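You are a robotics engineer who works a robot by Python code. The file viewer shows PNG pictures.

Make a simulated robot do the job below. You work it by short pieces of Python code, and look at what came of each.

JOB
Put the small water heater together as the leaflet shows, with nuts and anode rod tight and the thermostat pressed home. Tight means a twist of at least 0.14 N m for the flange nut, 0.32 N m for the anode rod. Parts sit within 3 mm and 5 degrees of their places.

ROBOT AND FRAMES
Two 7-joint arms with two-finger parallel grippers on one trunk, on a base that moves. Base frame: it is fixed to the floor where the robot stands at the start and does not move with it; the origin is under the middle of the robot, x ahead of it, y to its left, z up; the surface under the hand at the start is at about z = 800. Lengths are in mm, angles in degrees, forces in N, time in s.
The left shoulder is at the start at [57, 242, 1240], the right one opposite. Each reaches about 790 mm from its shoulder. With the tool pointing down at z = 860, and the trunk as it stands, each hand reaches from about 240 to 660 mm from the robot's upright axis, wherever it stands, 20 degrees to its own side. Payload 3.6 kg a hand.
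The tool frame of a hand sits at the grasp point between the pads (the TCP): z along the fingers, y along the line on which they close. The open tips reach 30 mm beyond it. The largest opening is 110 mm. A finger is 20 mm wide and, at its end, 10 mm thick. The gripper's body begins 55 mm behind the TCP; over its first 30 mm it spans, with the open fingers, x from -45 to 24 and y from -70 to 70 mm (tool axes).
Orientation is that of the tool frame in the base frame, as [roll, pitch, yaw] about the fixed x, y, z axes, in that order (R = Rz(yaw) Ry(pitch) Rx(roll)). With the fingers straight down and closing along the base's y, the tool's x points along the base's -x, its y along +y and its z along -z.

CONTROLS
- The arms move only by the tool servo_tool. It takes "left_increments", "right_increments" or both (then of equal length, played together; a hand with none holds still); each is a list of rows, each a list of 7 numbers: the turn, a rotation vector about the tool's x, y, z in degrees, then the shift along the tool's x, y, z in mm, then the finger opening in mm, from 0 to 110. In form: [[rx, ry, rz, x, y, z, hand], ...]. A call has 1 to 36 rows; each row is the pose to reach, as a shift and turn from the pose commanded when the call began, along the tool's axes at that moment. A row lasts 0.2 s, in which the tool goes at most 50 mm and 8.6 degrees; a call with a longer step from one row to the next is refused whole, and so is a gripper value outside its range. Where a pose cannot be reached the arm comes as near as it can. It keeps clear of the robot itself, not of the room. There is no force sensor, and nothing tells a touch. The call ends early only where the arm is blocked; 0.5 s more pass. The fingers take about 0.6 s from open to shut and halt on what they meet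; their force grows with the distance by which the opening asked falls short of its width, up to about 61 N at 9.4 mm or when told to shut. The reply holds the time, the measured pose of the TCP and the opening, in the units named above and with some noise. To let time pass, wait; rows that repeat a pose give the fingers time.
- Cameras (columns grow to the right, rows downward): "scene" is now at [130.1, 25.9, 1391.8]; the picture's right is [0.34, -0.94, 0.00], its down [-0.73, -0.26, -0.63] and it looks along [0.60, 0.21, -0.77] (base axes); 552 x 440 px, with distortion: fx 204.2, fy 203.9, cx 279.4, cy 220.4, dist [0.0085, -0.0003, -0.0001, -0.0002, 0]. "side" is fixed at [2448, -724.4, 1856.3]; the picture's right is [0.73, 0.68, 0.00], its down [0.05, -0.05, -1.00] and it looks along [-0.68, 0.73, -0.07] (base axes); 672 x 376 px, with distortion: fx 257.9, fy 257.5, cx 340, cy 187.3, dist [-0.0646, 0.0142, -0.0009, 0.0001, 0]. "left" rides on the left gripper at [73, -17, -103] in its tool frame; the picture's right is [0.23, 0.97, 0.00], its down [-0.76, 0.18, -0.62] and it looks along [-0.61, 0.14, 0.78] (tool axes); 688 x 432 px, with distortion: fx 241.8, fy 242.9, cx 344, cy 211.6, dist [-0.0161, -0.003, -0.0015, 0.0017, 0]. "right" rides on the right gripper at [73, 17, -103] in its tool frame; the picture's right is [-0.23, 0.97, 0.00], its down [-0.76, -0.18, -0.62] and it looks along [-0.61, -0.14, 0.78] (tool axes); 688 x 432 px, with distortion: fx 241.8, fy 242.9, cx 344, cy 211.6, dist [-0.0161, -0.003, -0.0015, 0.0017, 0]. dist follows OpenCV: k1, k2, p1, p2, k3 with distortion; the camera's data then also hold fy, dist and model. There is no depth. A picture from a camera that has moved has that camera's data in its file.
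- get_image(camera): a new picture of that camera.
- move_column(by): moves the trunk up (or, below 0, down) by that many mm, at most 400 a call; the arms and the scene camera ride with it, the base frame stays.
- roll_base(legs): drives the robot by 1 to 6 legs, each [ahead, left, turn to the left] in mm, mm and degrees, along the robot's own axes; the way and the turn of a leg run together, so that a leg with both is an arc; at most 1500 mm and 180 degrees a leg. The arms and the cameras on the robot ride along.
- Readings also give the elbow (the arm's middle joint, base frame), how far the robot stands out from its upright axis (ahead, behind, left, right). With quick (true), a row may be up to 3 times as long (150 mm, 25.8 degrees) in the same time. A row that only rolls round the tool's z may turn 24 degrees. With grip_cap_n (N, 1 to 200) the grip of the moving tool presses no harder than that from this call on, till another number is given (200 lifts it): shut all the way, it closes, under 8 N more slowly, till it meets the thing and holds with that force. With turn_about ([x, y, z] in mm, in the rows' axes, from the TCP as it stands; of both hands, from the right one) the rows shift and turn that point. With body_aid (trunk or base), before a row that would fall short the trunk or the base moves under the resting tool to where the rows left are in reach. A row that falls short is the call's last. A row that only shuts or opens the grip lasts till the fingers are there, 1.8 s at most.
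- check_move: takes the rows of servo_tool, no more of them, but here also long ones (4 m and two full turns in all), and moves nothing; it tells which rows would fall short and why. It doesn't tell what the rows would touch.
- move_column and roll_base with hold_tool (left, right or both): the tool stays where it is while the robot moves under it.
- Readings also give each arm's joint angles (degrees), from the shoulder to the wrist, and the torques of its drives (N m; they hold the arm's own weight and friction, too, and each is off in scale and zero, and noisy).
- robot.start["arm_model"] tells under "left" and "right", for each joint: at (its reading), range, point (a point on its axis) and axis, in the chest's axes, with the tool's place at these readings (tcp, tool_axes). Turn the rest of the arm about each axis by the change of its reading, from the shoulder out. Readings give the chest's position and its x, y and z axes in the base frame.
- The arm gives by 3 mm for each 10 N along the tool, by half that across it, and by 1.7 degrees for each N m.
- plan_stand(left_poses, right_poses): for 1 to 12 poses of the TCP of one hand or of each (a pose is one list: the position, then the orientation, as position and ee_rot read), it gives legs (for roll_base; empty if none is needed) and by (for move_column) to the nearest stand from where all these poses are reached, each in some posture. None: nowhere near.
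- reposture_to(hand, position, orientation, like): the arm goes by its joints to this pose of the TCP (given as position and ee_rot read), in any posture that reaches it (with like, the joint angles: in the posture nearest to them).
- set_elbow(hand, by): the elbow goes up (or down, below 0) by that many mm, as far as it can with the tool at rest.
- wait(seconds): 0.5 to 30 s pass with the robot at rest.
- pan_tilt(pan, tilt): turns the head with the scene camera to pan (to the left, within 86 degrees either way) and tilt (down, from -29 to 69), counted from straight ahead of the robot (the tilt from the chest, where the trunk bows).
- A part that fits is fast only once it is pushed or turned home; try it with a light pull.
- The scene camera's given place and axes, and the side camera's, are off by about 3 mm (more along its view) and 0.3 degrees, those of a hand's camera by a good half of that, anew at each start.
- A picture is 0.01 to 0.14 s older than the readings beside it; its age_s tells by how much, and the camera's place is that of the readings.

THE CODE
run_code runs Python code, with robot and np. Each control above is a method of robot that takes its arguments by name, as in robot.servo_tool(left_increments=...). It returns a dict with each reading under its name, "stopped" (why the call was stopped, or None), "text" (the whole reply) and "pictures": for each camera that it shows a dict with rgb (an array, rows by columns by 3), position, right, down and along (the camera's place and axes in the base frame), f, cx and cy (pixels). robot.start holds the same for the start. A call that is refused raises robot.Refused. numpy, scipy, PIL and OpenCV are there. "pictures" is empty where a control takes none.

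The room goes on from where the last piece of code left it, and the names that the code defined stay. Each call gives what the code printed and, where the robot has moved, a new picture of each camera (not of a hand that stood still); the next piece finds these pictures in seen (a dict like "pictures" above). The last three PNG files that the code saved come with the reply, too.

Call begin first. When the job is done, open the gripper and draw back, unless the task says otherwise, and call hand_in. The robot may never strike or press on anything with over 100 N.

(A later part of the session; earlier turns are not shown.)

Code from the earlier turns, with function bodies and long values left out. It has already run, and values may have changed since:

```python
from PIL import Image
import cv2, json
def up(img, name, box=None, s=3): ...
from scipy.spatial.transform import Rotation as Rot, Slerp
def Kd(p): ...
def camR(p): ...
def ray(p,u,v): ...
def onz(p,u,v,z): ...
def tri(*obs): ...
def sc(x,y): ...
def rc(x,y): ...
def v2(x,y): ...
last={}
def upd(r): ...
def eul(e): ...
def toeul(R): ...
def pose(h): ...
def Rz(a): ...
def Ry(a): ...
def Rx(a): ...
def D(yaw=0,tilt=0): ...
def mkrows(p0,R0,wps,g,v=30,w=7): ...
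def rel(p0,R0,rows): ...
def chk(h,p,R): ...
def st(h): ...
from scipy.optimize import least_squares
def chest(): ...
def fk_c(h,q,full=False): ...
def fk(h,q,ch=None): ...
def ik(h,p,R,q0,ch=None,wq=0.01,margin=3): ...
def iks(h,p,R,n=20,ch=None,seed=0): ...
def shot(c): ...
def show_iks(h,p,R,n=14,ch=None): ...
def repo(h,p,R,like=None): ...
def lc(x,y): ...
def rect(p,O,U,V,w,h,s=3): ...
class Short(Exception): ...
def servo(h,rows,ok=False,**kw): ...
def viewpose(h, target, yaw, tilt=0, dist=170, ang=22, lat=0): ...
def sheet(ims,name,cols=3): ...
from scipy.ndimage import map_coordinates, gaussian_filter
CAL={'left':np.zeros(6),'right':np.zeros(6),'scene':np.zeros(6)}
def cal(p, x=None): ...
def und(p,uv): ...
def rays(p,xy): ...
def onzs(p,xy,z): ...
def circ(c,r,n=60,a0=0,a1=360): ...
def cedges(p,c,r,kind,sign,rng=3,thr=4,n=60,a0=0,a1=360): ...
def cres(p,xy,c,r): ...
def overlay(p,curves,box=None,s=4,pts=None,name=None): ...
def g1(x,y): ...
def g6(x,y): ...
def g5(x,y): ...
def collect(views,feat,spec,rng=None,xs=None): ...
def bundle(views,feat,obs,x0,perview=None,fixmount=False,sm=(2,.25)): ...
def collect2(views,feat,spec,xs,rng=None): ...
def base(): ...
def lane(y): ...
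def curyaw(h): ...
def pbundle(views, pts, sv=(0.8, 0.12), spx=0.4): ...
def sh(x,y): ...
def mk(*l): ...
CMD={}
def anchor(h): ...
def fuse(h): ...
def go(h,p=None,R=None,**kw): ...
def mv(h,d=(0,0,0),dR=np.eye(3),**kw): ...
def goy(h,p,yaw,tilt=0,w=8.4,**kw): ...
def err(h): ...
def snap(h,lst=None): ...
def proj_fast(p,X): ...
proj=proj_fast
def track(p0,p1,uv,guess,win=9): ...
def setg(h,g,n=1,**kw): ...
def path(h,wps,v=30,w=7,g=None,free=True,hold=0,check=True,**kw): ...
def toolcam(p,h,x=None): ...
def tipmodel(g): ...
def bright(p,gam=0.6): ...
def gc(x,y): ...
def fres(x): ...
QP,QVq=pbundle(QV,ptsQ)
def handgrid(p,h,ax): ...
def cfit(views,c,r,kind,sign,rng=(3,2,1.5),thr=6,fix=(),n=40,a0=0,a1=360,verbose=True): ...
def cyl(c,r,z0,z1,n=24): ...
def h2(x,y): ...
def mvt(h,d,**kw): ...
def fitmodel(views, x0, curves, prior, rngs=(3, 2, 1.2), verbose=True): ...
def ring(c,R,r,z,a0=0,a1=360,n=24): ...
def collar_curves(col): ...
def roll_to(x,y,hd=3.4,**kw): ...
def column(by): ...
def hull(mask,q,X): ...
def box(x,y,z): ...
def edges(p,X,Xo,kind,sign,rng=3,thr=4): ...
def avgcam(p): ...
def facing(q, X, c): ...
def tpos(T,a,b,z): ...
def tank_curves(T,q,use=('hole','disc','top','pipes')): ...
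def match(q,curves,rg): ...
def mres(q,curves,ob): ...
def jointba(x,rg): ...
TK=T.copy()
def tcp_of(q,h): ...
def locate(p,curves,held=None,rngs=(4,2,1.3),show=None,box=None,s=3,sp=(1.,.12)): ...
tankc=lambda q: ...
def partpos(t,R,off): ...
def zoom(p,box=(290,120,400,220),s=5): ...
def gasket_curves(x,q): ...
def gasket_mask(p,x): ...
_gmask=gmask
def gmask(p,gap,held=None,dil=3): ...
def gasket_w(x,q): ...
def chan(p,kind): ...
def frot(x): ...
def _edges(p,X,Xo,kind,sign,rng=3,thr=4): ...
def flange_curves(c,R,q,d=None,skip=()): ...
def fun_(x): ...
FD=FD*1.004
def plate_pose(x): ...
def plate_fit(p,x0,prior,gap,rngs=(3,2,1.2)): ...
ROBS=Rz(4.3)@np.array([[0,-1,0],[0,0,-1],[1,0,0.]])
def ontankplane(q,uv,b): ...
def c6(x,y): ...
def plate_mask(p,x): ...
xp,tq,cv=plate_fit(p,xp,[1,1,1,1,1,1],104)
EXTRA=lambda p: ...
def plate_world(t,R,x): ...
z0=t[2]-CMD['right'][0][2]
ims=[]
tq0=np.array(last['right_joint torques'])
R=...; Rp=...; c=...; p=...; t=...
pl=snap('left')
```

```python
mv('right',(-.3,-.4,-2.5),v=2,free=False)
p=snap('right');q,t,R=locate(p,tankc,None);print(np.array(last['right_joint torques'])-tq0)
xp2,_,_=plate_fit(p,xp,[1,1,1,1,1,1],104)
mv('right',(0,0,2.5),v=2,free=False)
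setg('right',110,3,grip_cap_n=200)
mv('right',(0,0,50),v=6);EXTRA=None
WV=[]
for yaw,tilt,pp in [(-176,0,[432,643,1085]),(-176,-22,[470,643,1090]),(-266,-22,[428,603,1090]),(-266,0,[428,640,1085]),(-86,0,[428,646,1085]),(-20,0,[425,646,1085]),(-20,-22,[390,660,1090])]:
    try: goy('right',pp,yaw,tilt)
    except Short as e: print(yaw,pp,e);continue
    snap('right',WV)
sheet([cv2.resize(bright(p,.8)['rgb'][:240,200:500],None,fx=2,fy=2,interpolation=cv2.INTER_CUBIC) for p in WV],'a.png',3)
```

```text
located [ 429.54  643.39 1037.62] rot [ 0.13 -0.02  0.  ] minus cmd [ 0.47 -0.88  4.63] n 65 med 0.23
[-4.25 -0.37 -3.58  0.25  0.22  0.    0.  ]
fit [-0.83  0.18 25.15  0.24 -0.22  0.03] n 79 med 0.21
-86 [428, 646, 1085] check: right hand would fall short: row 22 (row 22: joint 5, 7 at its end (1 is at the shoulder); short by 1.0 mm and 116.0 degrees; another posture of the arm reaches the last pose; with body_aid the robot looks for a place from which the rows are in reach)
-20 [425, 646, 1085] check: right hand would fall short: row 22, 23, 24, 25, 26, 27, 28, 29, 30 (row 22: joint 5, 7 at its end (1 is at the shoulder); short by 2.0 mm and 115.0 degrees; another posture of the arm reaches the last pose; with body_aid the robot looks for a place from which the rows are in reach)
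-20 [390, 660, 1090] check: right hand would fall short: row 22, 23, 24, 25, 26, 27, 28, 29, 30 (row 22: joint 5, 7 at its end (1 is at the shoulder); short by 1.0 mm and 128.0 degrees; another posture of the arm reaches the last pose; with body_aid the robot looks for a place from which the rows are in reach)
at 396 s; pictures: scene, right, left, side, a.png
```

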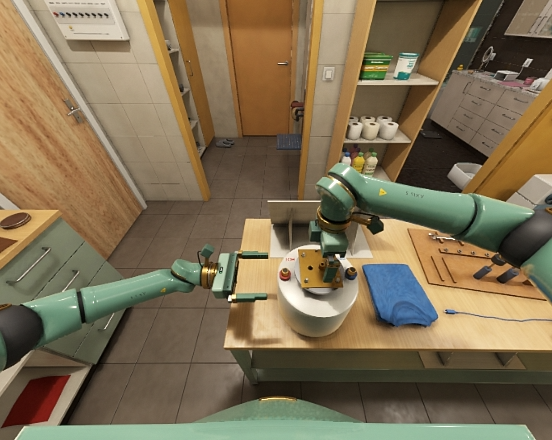

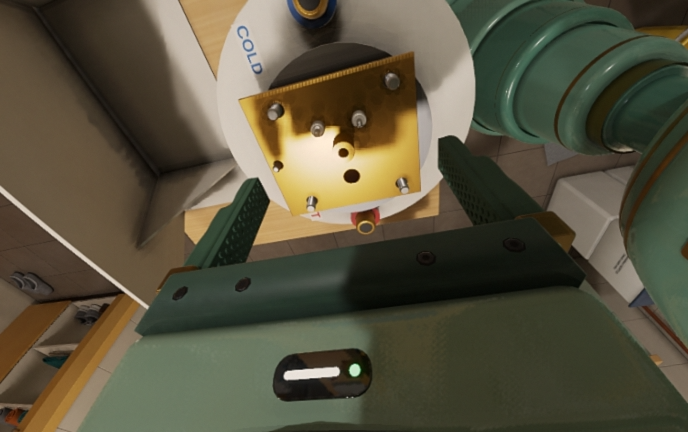

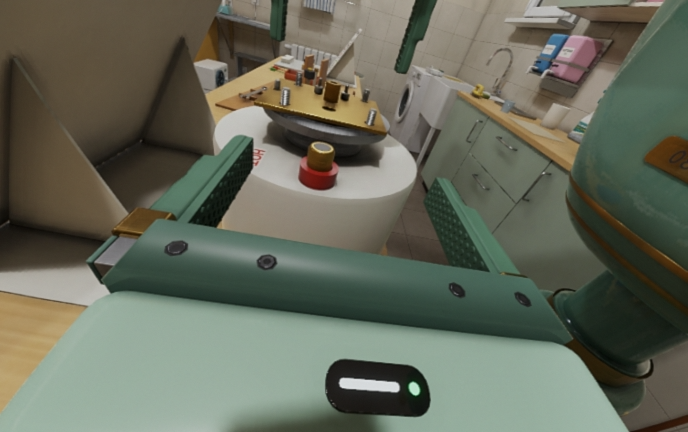

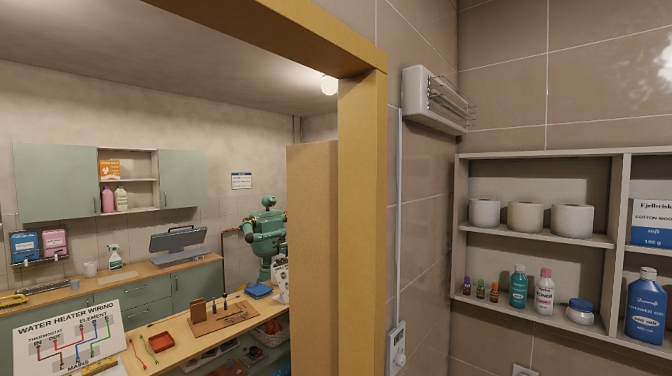

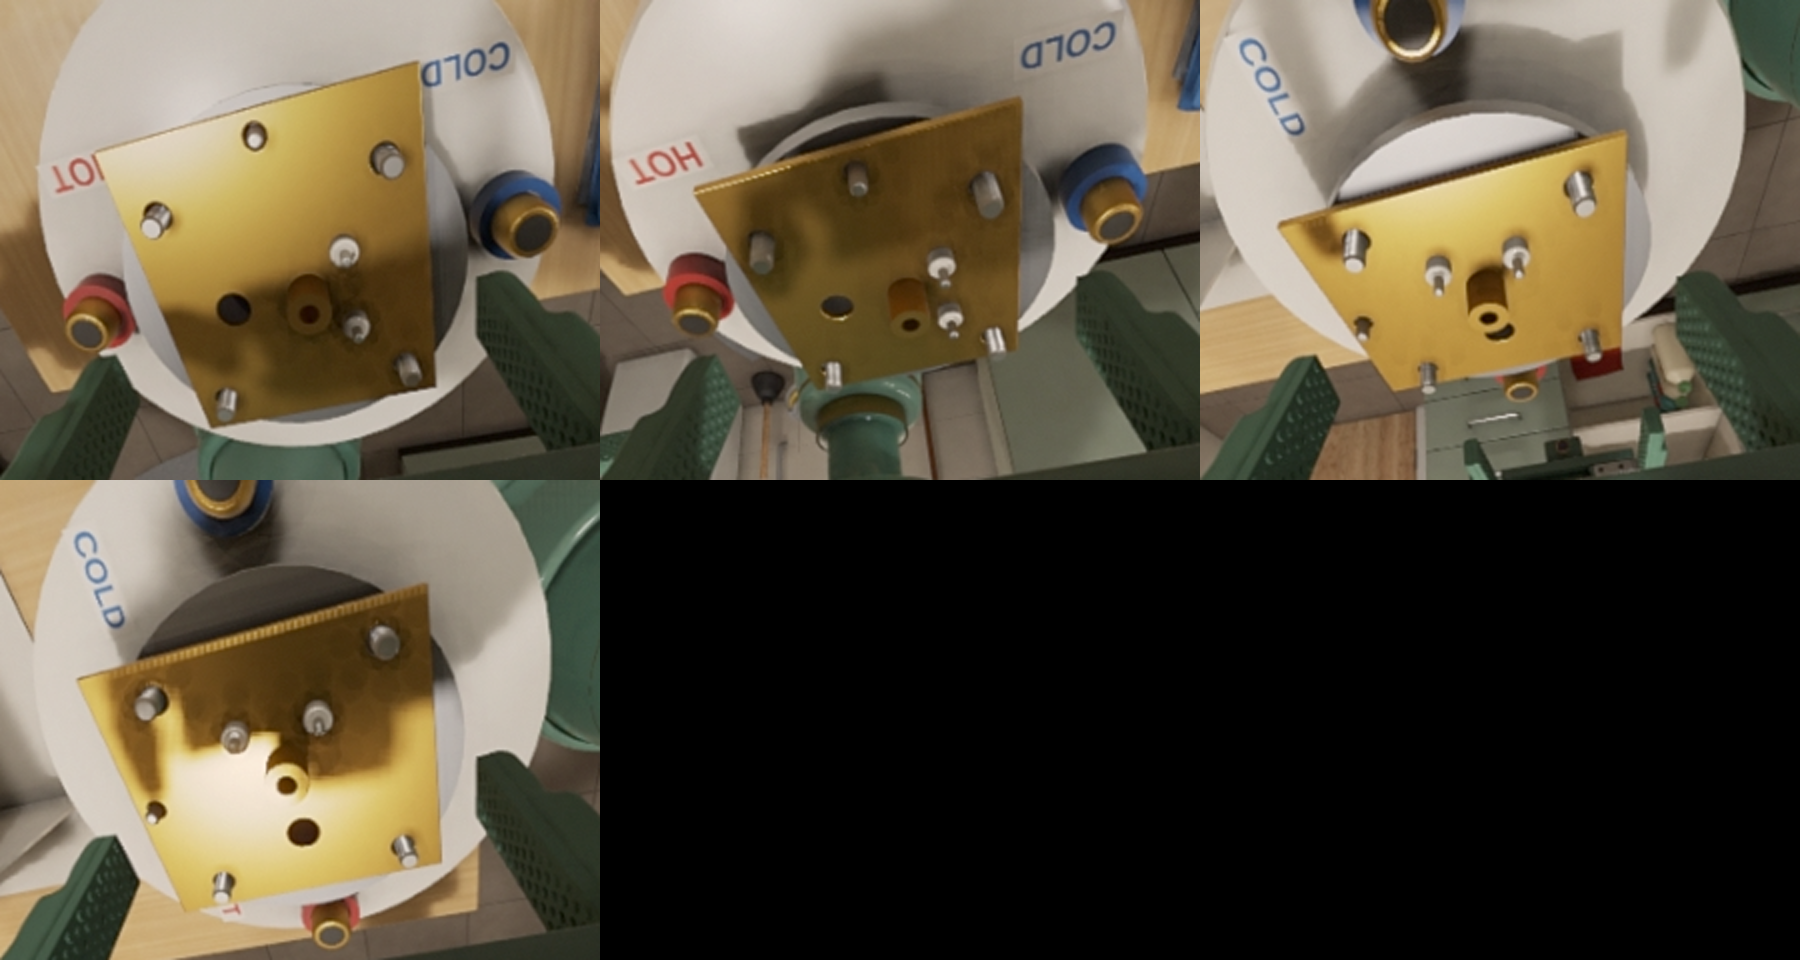

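```python
def rel(p0,R0,rows):
    out=[];prev=np.zeros(3)
    for p,R,g in rows:
        v=np.degrees(Rot.from_matrix(R0.T@R).as_rotvec());a=np.linalg.norm(v)
        if a>1e-6:
            alt=v*(a-360)/a
            if np.linalg.norm(alt-prev)<np.linalg.norm(v-prev): v=alt
        prev=v;out.append(list(map(float,list(v)+list(R0.T@(p-p0))+[g])))
    return out
for yaw,tilt,pp in [(-176,0,[428,646,1085]),(-86,0,[428,646,1085]),(-20,0,[425,646,1085]),(-20,-22,[390,660,1090])]:
    goy('right',pp,yaw,tilt);snap('right',WV)
st('right')
PL=np.array([TK[0]+.3,TK[1]+.3,1012.,TK[2]])
def inplate(q,X,PL):
    # True where the sight line to X passes through the plate
    o=q['position'];s=(PL[2]-o[2])/(X[:,2]-o[2]);Y=(o+(X-o)*s[:,None]-PL[:3])@Rz(PL[3])
    return (Y[:,0]>FD[6]-4)&(Y[:,0]<FD[7]+4)&(np.abs(Y[:,1])<FD[8]+4)
SK=('h11','h1-1','h-11','h-1-1','key')
def asm_curves(q,PL_=None,skip=SK):
    P=PL if PL_ is None else PL_
    cs=flange_curves(P[:3],Rz(P[3]),q,skip=skip)
    tc=tank_curves(TK,q,('disc','top','pipes'))
    vis=q.setdefault('_tv',[~inplate(q,c[0],PL) for c in tc])
    return cs+[(c[0][k],c[1][k],*c[2:]) for c,k in zip(tc,vis)]
for p in WV: p['mask']=gmask(p,110)
WVq=[avgcam(p) for p in WV]
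for q in WVq: asm_curves(q)
x=np.r_[PL,np.zeros(6*len(WVq))]
for rg in(3,2,1.2):
    pv=x[4:].reshape(-1,6);obs=[match(q,asm_curves(q,x[:4]),rg) for q in [cal(p,CAL['right']+pv[i]) for i,p in enumerate(WVq)]]
    def f(x):
        pv=x[4:].reshape(-1,6);out=[]
        for i,p in enumerate(WVq):
            q=cal(p,CAL['right']+pv[i]);r=mres(q,asm_curves(q,x[:4]),obs[i])/.4
            out.append(np.r_[np.sign(r)*np.sqrt(np.log1p(r*r))*.6,pv[i,:3]/.6,pv[i,3:]/.12])
        return np.concatenate(out)
    s=least_squares(f,x,max_nfev=12);x=s.x;print(x[:4]-[TK[0],TK[1],0,TK[2]],s.cost)
PL=x[:4].copy();pv=x[4:].reshape(-1,6);print(pv.mean(0),pv.std(0))
WVc=[cal(p,CAL['right']+pv[i]) for i,p in enumerate(WVq)]
STUD={n:tpos(TK,a*39.8,b*39.8,1024.3) for n,(a,b) in dict(fl=(1,1),fr=(1,-1),nl=(-1,1),nr=(-1,-1)).items()}
ims=[]
for n,S_ in STUD.items():
    for q in (WVc[0],WVc[1],WVc[2],WVc[3],WVc[5],WVc[6],WVc[7]):
        u=np.round(proj(q,S_-[0,0,4])).astype(int);ims.append(overlay(bright(q,.8),[circ(S_,3.2,12),circ(S_-[0,0,12],4,12)],(u[0]-15,u[1]-15,u[0]+15,u[1]+15),8))
sheet(ims,'a.png',7)
```

```text
right [ 389.4  660.4 1090.6] [180.   22.  159.8] gap 110.0 q [ 108.3   18.6 -119.8  123.3 -135.4   89.4  -74.7] stop None
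[   0.42    0.6  1012.71   -0.08] 181.93461185021866
[   0.34    0.66 1012.52   -0.11] 146.57691161409429
[   0.33    0.67 1012.54   -0.12] 112.99407604445352
[-0.07 -0.02  0.23  0.04 -0.03 -0.  ] [0.28 0.45 0.5  0.06 0.06 0.03]
at 406 s; pictures: scene, right, left, side, a.png
```

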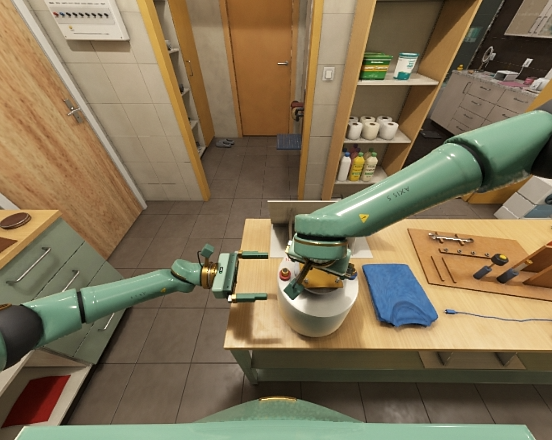

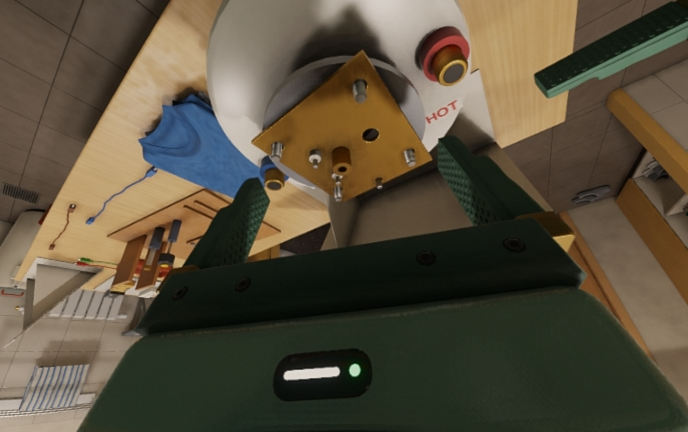

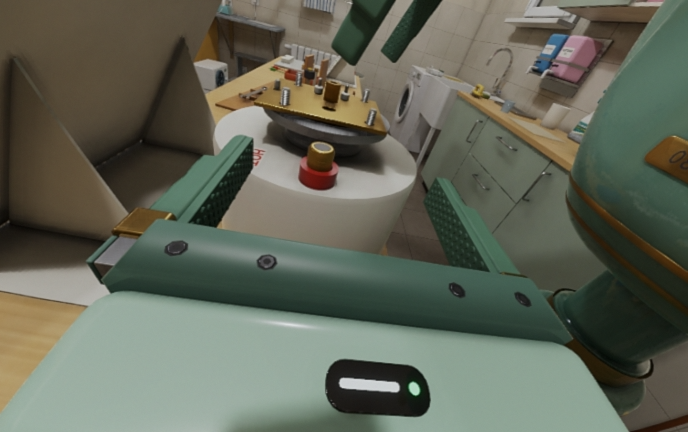

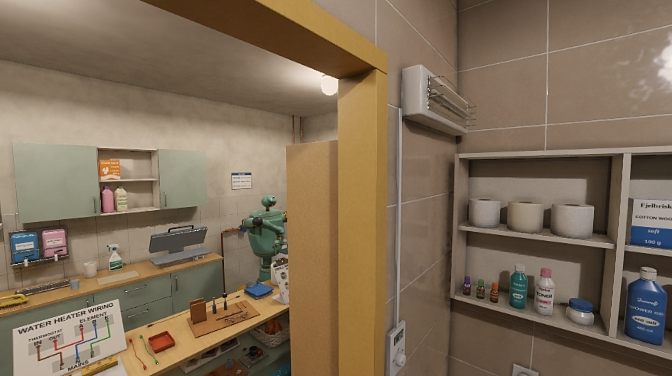

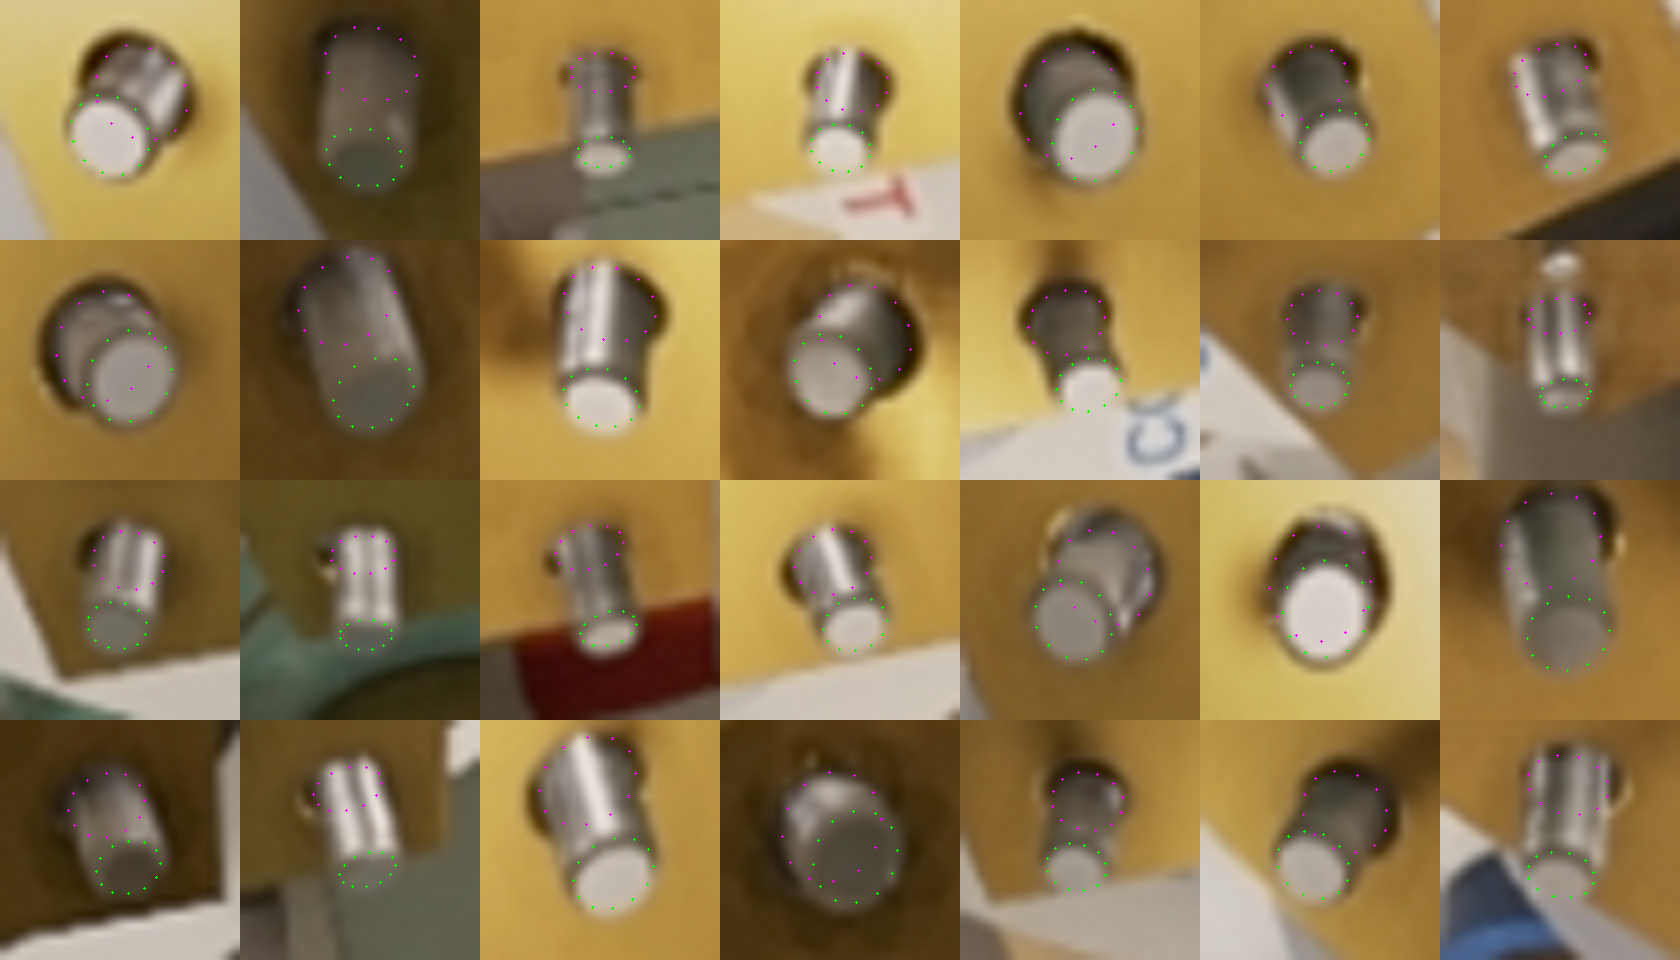

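```python
for n in STUD:
    c_=cfit(WVc,STUD[n]+[0,0,.5],3.1,'rgb',0,(1.5,1.2,1),n=16,thr=8);STUD[n]=c_[:3];print(n,Rz(-TK[2])[:2,:2]@(c_[:2]-TK[:2]))
def left_park():
    b=base();Rb=Rz(b[2]-3.4);go('left',CMD['left'][0]+[0,40,60],v=20);go('left',np.r_[b[:2],0]+Rb@[380,150,1230],Rb@ROBS,v=25)
def left_obs(p=(400,812,1010)):
    go('left',np.array(p)+[0,40,60],ROBS,v=25);go('left',p,ROBS,v=12)
goy('right',[435,520,1150],-177)
left_park();st('left')
roll_to(lane(230)+5,230)
column(-150);st('right');st('left')
```

```text
circle [ 464.93  685.27 1025.35    2.95] n 122 med res 0.10
fl [39.79 39.67]
circle [ 470.85  605.98 1025.36    2.93] n 111 med res 0.11
fr [ 39.79 -39.85]
circle [ 385.56  679.42 1025.41    2.96] n 112 med res 0.15
nl [-39.79  39.76]
circle [ 391.43  600.1  1025.4     3.04] n 91 med res 0.19
nr [-39.86 -39.78]
left [ 383.6  876.1 1231.2] [-51.8 -89.9 146. ] gap 109.4 q [  65.7   65.5  -77.7  115.5  -19.7   46.5 -112.3] stop None
base [ 49.6 220.    3.1] None [517.0, 317.0, 582.0, 538.0]
chest [101.5, 225.0, 1186.8] None
right [ 476.4    9.3 1000.5] [-179.9   -0.2    2.3] gap 110.0 q [  94.6   56.2  -84.3  122.  -128.2  113.9   28.7] stop None
left [ 430.3  366.5 1081.5] [109.7 -89.9 -16.1] gap 109.4 q [ 40.1  63.3 -42.3 123.4 -42.5  48.  -93.2] stop None
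at 420 s; pictures: scene, right, left, side
```

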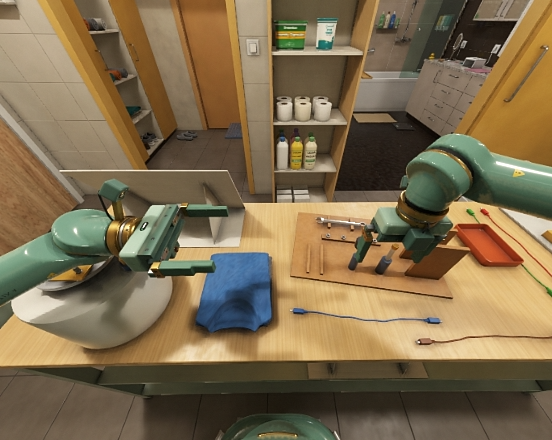

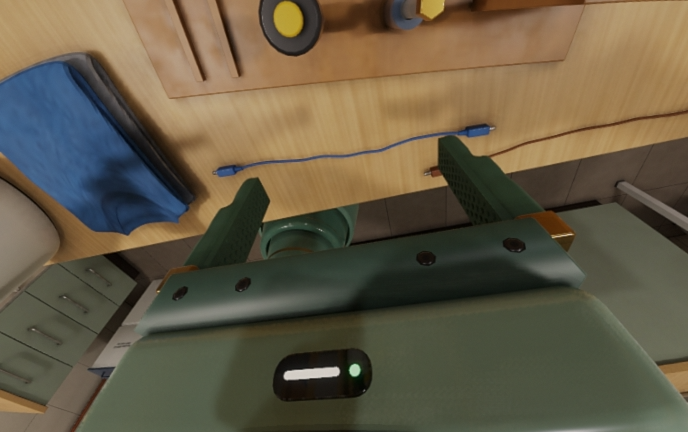

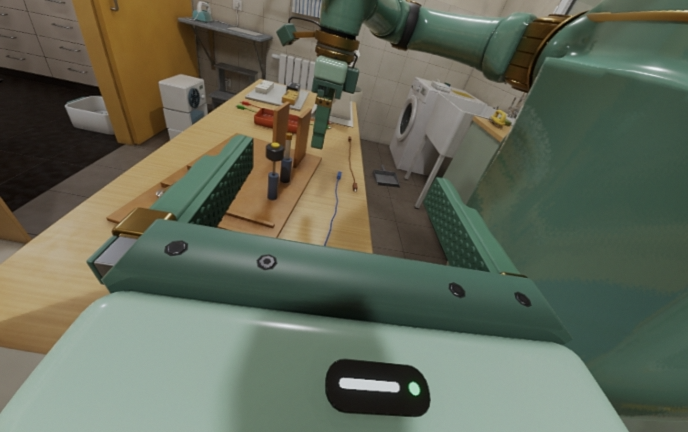

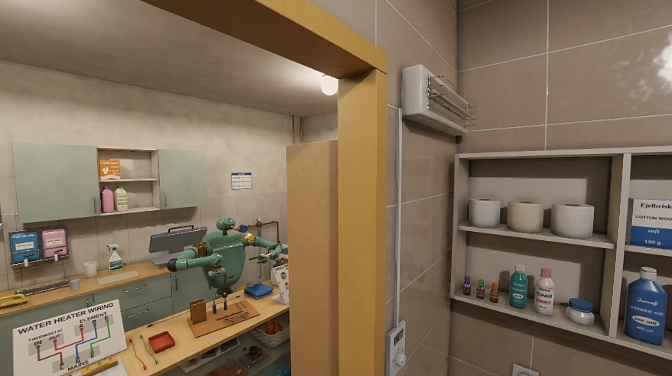

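```python
print(last['left_elbow'],fk('left',last['left_joint angles'])[2][3:])
mv('left',(0,0,110),v=20);st('left');print(last['left_elbow'])
NUT=[QP[f'nut{i}']*[1,1,0]+[0,0,824.] for i in(1,2,3,4)]
setg('right',30)
n=NUT[3]
goy('right',[n[0],n[1],1010],-186)
go('right',[n[0],n[1],900],D(-186),v=20)
go('right',[n[0],n[1],880],D(-186),v=10);st('right')
p=snap('right');NV=[p];Image.fromarray(zoom(p,(270,100,430,200),9)).save('a.png')
```

```text
[194.1, 741.1, 1059.3] [[ 196.35  741.83 1061.22]
 [ 280.51  694.25 1059.81]
 [ 416.7   555.09 1080.82]
 [ 420.11  500.2  1080.87]]
left [ 431.1  366.4 1191.2] [ 99.7 -89.8  -6.2] gap 109.4 q [ 56.5  65.1 -39.4 127.  -42.7  46.4 -72.1] stop None
[220.3, 749.7, 1101.1]
right [668.2  85.7 879.7] [-180.    -0.2   -6. ] gap 29.6 q [  85.4   19.8  -87.7   57.2 -129.    97.6   17. ] stop None
at 428 s; pictures: scene, right, left, side, a.png
```

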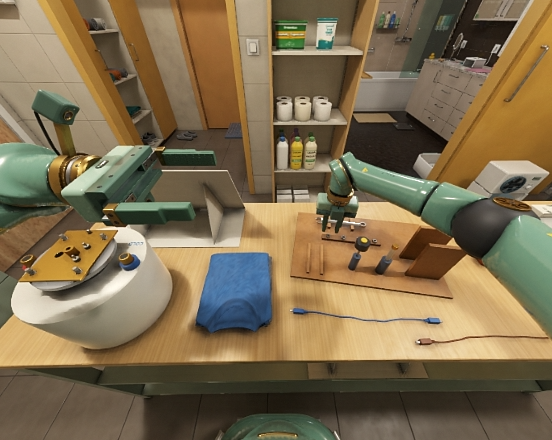

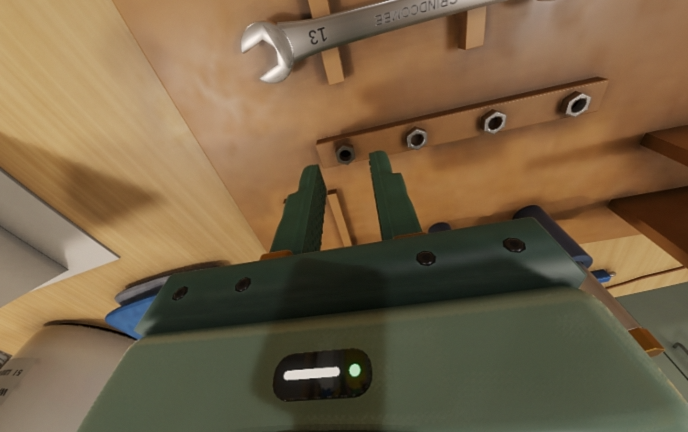

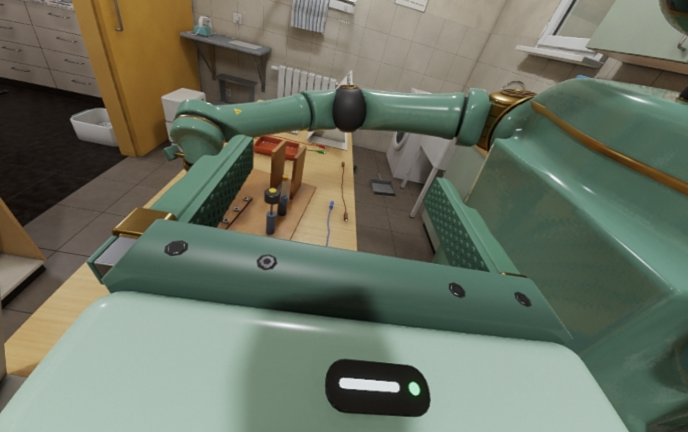

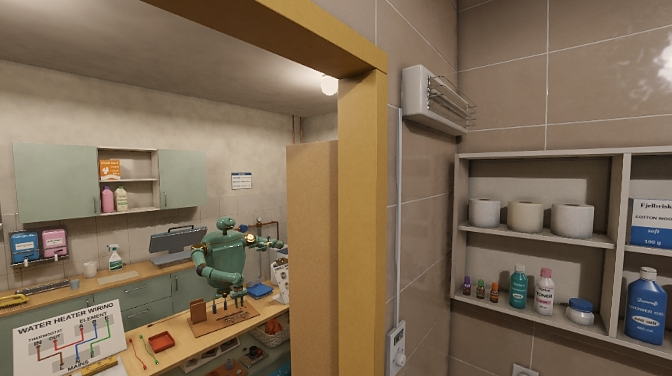

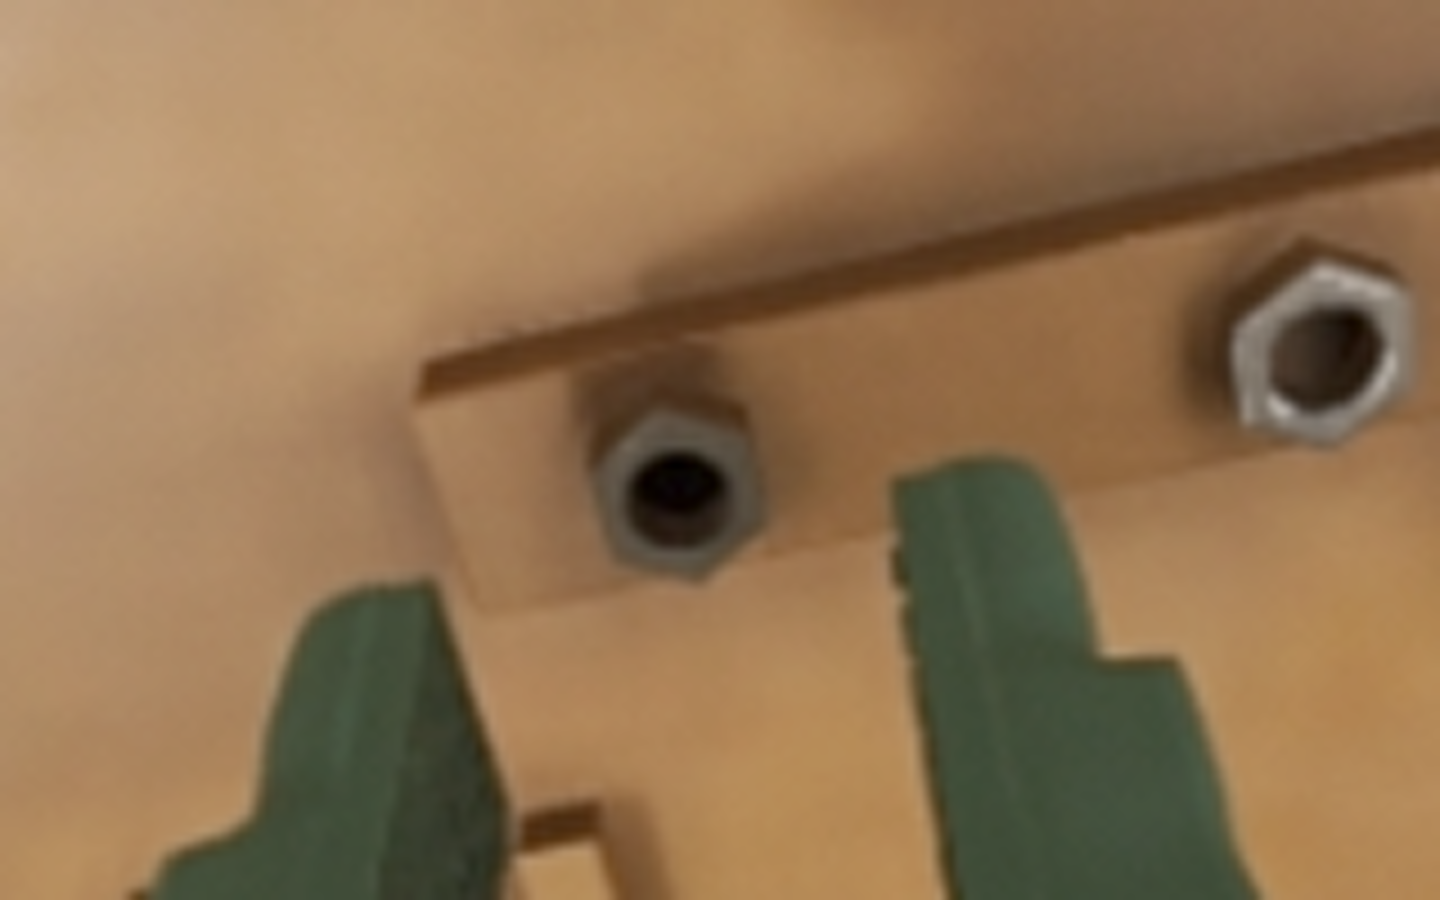

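```python
def tau(h='right'): return np.array(last[h+'_joint torques'])
def force(t0,h='right'):
    p,R,pts,axs=fk(h,last[h+'_joint angles']);J=np.cross(axs,p+R[:,2]*28-pts)/1000
    w=np.array([1,1,1,1,1.5,1.5,0])[:,None]
    return -np.linalg.lstsq(J*w,(tau(h)-t0)*w[:,0],rcond=None)[0]
def hexpts(af,ang,n=5,sides=range(6)):
    X=[];N=[]
    for k in sides:
        a=np.radians(ang+90+60*k);nn=np.array([np.cos(a),np.sin(a),0]);tt=np.array([-nn[1],nn[0],0])
        for s in np.linspace(-.2,.2,n): X.append(nn*af/2+tt*s*af);N.append(nn)
    return np.array(X),np.array(N)
def nut_curves(x,q,af=12.7,rh=3.75):
    # tool frame; x = centre of the top face, angle of the flats (0: square to the fingers)
    X,N=hexpts(af,x[3]);c=np.array(x[:3]);out=[(c+X,c+X+.3*N,'rb',1,4)]
    out.append((*ring(c,np.eye(3),rh,0,0,360,20),'gray',1,6));return out
def nut_fit(p,x0,prior,gap,rngs=(3,1.5,1),**kw):
    tq=toolcam(p,'right');tq['mask']=_gmask(p,gap,dil=0)
    return fitmodel([tq],x0,lambda x,q:nut_curves(x,q,**kw),np.array(prior),rngs),tq
def nut_show(tq,x,s=12,**kw):
    u=np.round(proj(tq,x[:3])).astype(int);return overlay(bright(tq,.7),[c[0] for c in nut_curves(x,tq,**kw)],(u[0]-25,u[1]-22,u[0]+25,u[1]+22),s)
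xn,tq=nut_fit(p,[0,0,56.5,0],[4,4,.3,10],30);ims=[nut_show(tq,xn)]
mvt('right',(xn[0],xn[1],29),v=6,free=False)
p=snap('right');xn,tq=nut_fit(p,[0,0,27.5,0],[4,4,.3,10],30);ims.append(nut_show(tq,xn))
mvt('right',(xn[0]*.8,xn[1]*.8,1),v=6,free=False);t0=tau()
for i in range(7):
    mv('right',(0,0,-1),free=False);p=snap('right');F=force(t0)
    c_=cfit([toolcam(p,'right')],[0,0,25],3.75,'gray',1,(3,1.5,1),fix=(2,3),n=20,verbose=False)
    print(CMD['right'][0][2].round(2),last['right_position'][2],'F',F,'nut xy',c_[:2])
    if F[2]>3.5: break
sheet(ims,'a.png',2)
```

```text
fit [ 3.81 -0.04 46.91 -0.11] n 50 med 0.19
fit [ 1.37 -1.01 27.52  4.3 ] n 9 med 0.19
848.93 848.8 F [-0.41  0.51 -0.29] nut xy [-1.58 -0.48]
847.93 848.9 F [1.02 0.32 1.42] nut xy [-1.11  0.48]
846.93 848.9 F [1.98 0.45 3.22] nut xy [-1.06  0.35]
845.93 848.9 F [1.57 1.74 5.15] nut xy [-1.14  0.46]
at 434 s; pictures: scene, right, left, side, a.png
```

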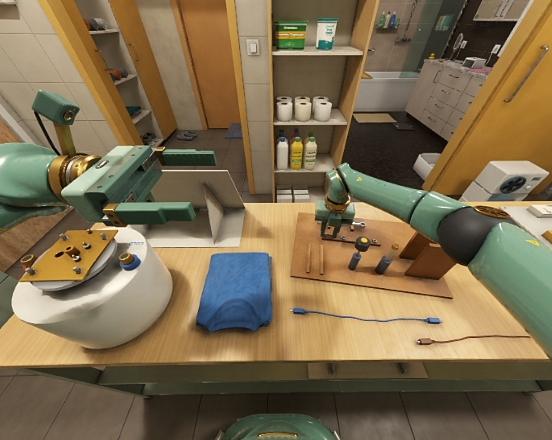

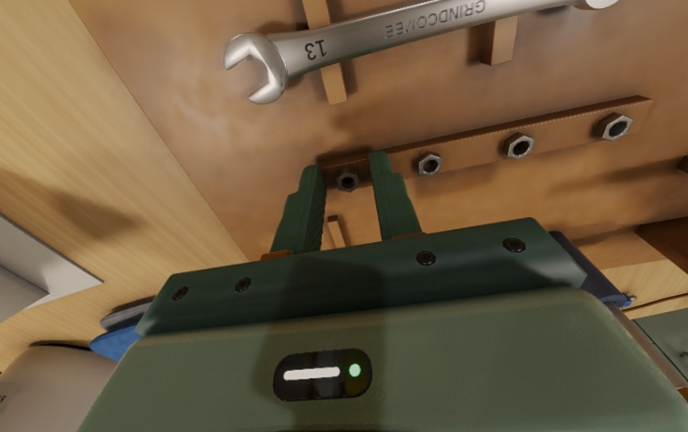

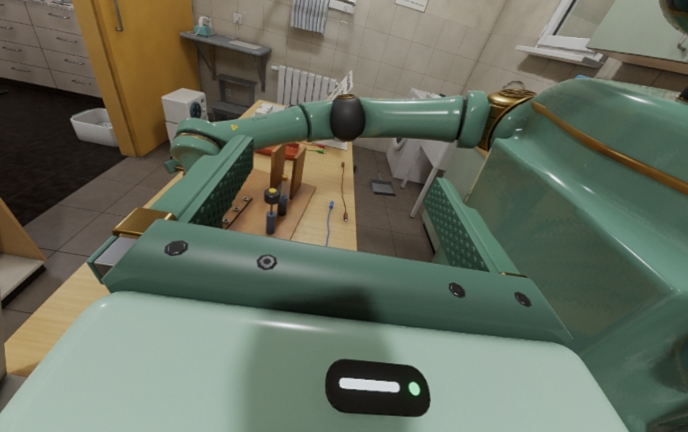

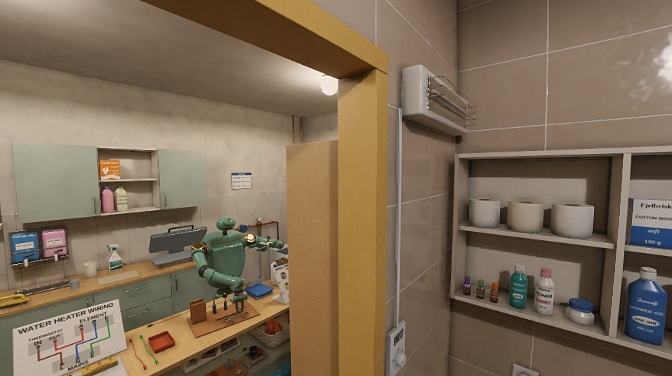

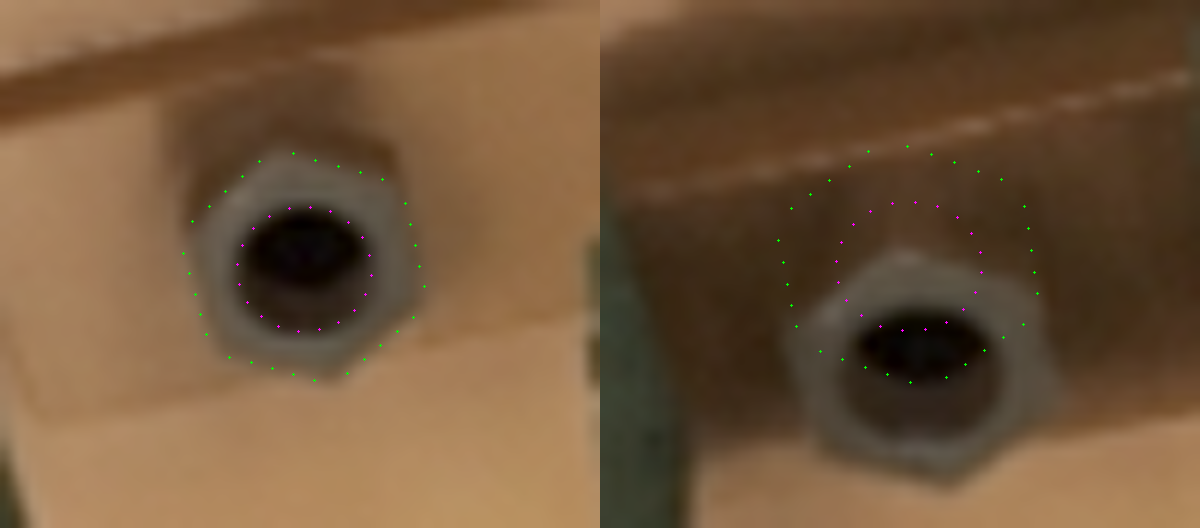

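```python
def rob(r): return np.sign(r)*np.sqrt(np.log1p(r*r))
def fitmodel(views,x0,curves,prior,rngs=(3,2,1.2),verbose=True):
    x=np.array(x0,float)
    for rg in rngs:
        obs=[match(q,curves(x,q),rg) for q in views]
        def f(y): return np.concatenate([rob(mres(q,curves(y,q),o)/.4)*.6 for q,o in zip(views,obs) if o]+[(y-np.array(x0))/prior])
        x=least_squares(f,x).x
    r=np.concatenate([mres(q,curves(x,q),o) for q,o in zip(views,obs) if o])
    if verbose: print('fit',x,'n',len(r),'med %.2f'%np.median(np.abs(r)))
    fitmodel.n=len(r);fitmodel.med=np.median(np.abs(r))
    return x
def nut_seek(p,c,rad=8,ri=3.,ro=(4.4,5.8)):
    # the place, on the plane of the nut's top, that best shows a dark bore in a grey ring
    tq=toolcam(p,'right');best=None;im=p['rgb'].astype(float);G=gaussian_filter(im.mean(2),.5);Sat=gaussian_filter((im[...,0]-im[...,2])/(im.mean(2)+10),.5)
    A=np.vstack([circ([0,0,0],r,8) for r in(1,ri)]);B=np.vstack([circ([0,0,0],r,16) for r in ro])
    for dx in np.arange(-rad,rad+.1,.5):
        for dy in np.arange(-rad,rad+.1,.5):
            o=np.array(c[:3])+[dx,dy,0];a=proj(tq,A+o);b=proj(tq,B+o)
            ga=map_coordinates(G,a.T[::-1],order=1);gb=map_coordinates(G,b.T[::-1],order=1);sb=map_coordinates(Sat,b.T[::-1],order=1)
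            sc_=np.log((np.percentile(gb,25)+5)/(ga.mean()+5))-2*np.abs(sb).mean()
            if best is None or sc_>best[0]: best=(sc_,o)
    return best[1]
ZS=848.6
mv('right',(0,0,ZS+2.5-CMD['right'][0][2]),free=False)
p=snap('right');c_=nut_seek(p,[-3,0,26.]);print(c_)
xn,tq=nut_fit(p,np.r_[c_,0],[2,2,.05,10],30,(1.5,1));ims=[nut_show(tq,xn)]
mvt('right',(xn[0],xn[1],0),v=3,free=False);t0=tau()
mvt('right',(0,0,1.8),v=3,free=False);print(force(t0))
p=snap('right');c_=nut_seek(p,[0,0,24.2],4)
xn,tq=nut_fit(p,np.r_[c_,0],[2,2,.05,10],30,(1.5,1));ims.append(nut_show(tq,xn));sheet(ims,'a.png',2);st('right')
```

```text
[-3.  -1.5 26. ]
fit [-3.64 -1.21 26.    3.11] n 28 med 0.23
[-0.97 -1.28  2.26]
fit [ 0.3   1.33 24.2   1.79] n 24 med 0.36
right [669.2  87.3 848.6] [179.9  -0.2  -6. ] gap 29.8 q [  82.4   17.8  -87.8   53.3 -129.1   94.1   16.9] stop None
at 437 s; pictures: scene, right, left, side, a.png
```

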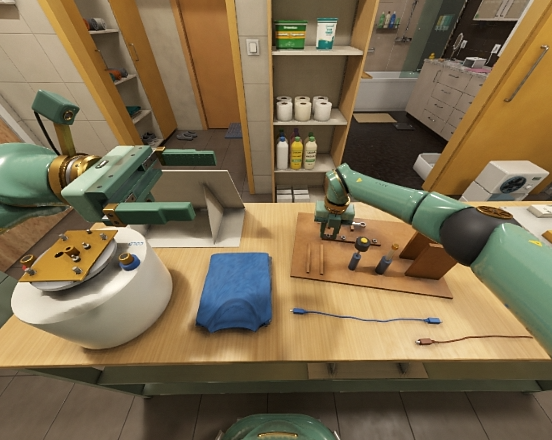

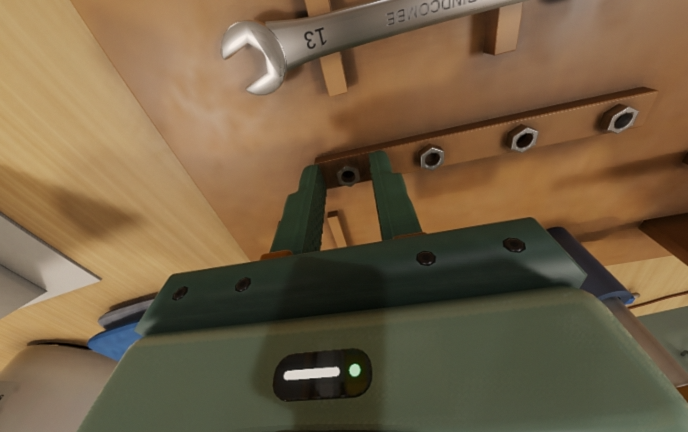

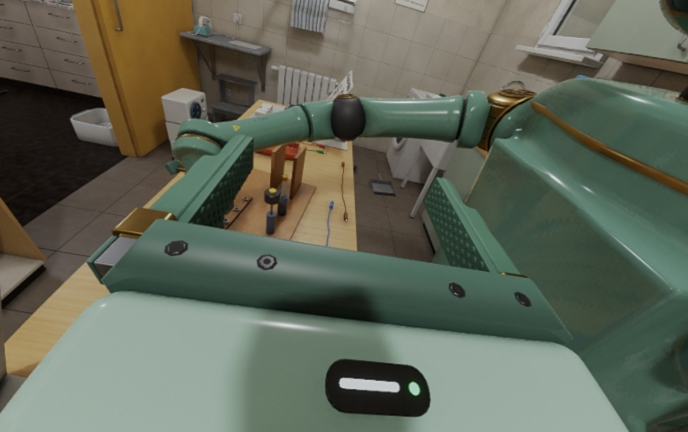

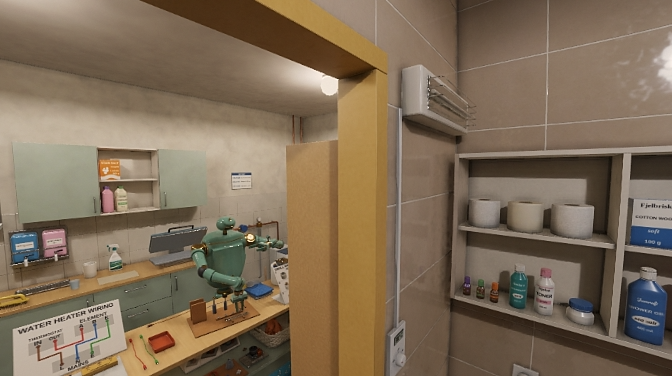

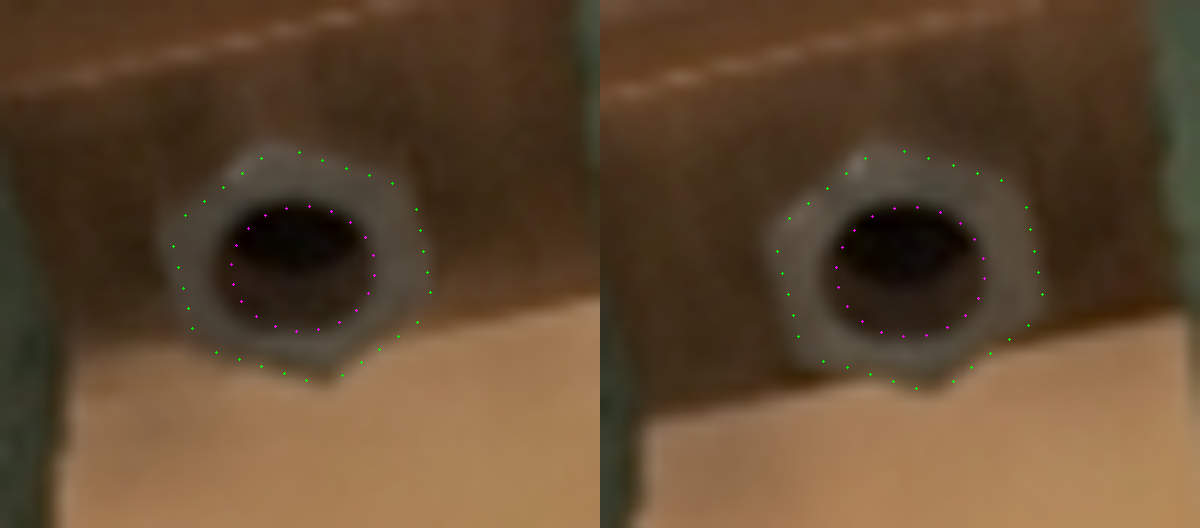

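```python
def nut_curves(x,q,af=13.0,rh=4.2):
    X,N=hexpts(af,x[3]);c=np.array(x[:3]);out=[(c+X,c+X+.3*N,'rgb',0,3)]
    out.append((*ring(c,np.eye(3),rh,0,0,360,24),'rgb',0,4));return out
xn,tq=nut_fit(p,xn,[2,2,.05,10],30,(1.5,1))
mvt('right',(xn[0]*.7,xn[1]*.7,0),v=3,free=False)
setg('right',0,3,grip_cap_n=30);st('right')
p=snap('right');xn,tq=nut_fit(p,[0,0,24.2,0],[2,2,.05,3],12,(2,1.5,1));ims=[nut_show(tq,xn)]
mv('right',(0,0,15),v=5,free=False);mv('right',(0,0,150),v=25);st('right')
p=snap('right');xn,tq=nut_fit(p,xn,[2,2,.05,3],12,(2,1.5,1));ims.append(nut_show(tq,xn));sheet(ims,'a.png',2)
```

```text
fit [ 0.37  1.03 24.2   1.01] n 51 med 0.16
right [668.9  86.4 849.1] [-179.9    0.    -6.2] gap 12.2 q [  82.5   17.5  -87.8   52.6 -128.9   94.2   16.4] stop None
fit [ 0.15 -0.05 24.2   1.2 ] n 26 med 0.19
right [ 668.9   85.  1014.1] [-179.8   -0.1   -6.1] gap 12.2 q [  99.8   22.1  -88.4   62.4 -126.9  112.8   12.3] stop None
fit [-0.05 -0.22 24.2   1.31] n 32 med 0.34
at 442 s; pictures: scene, right, left, side, a.png
```

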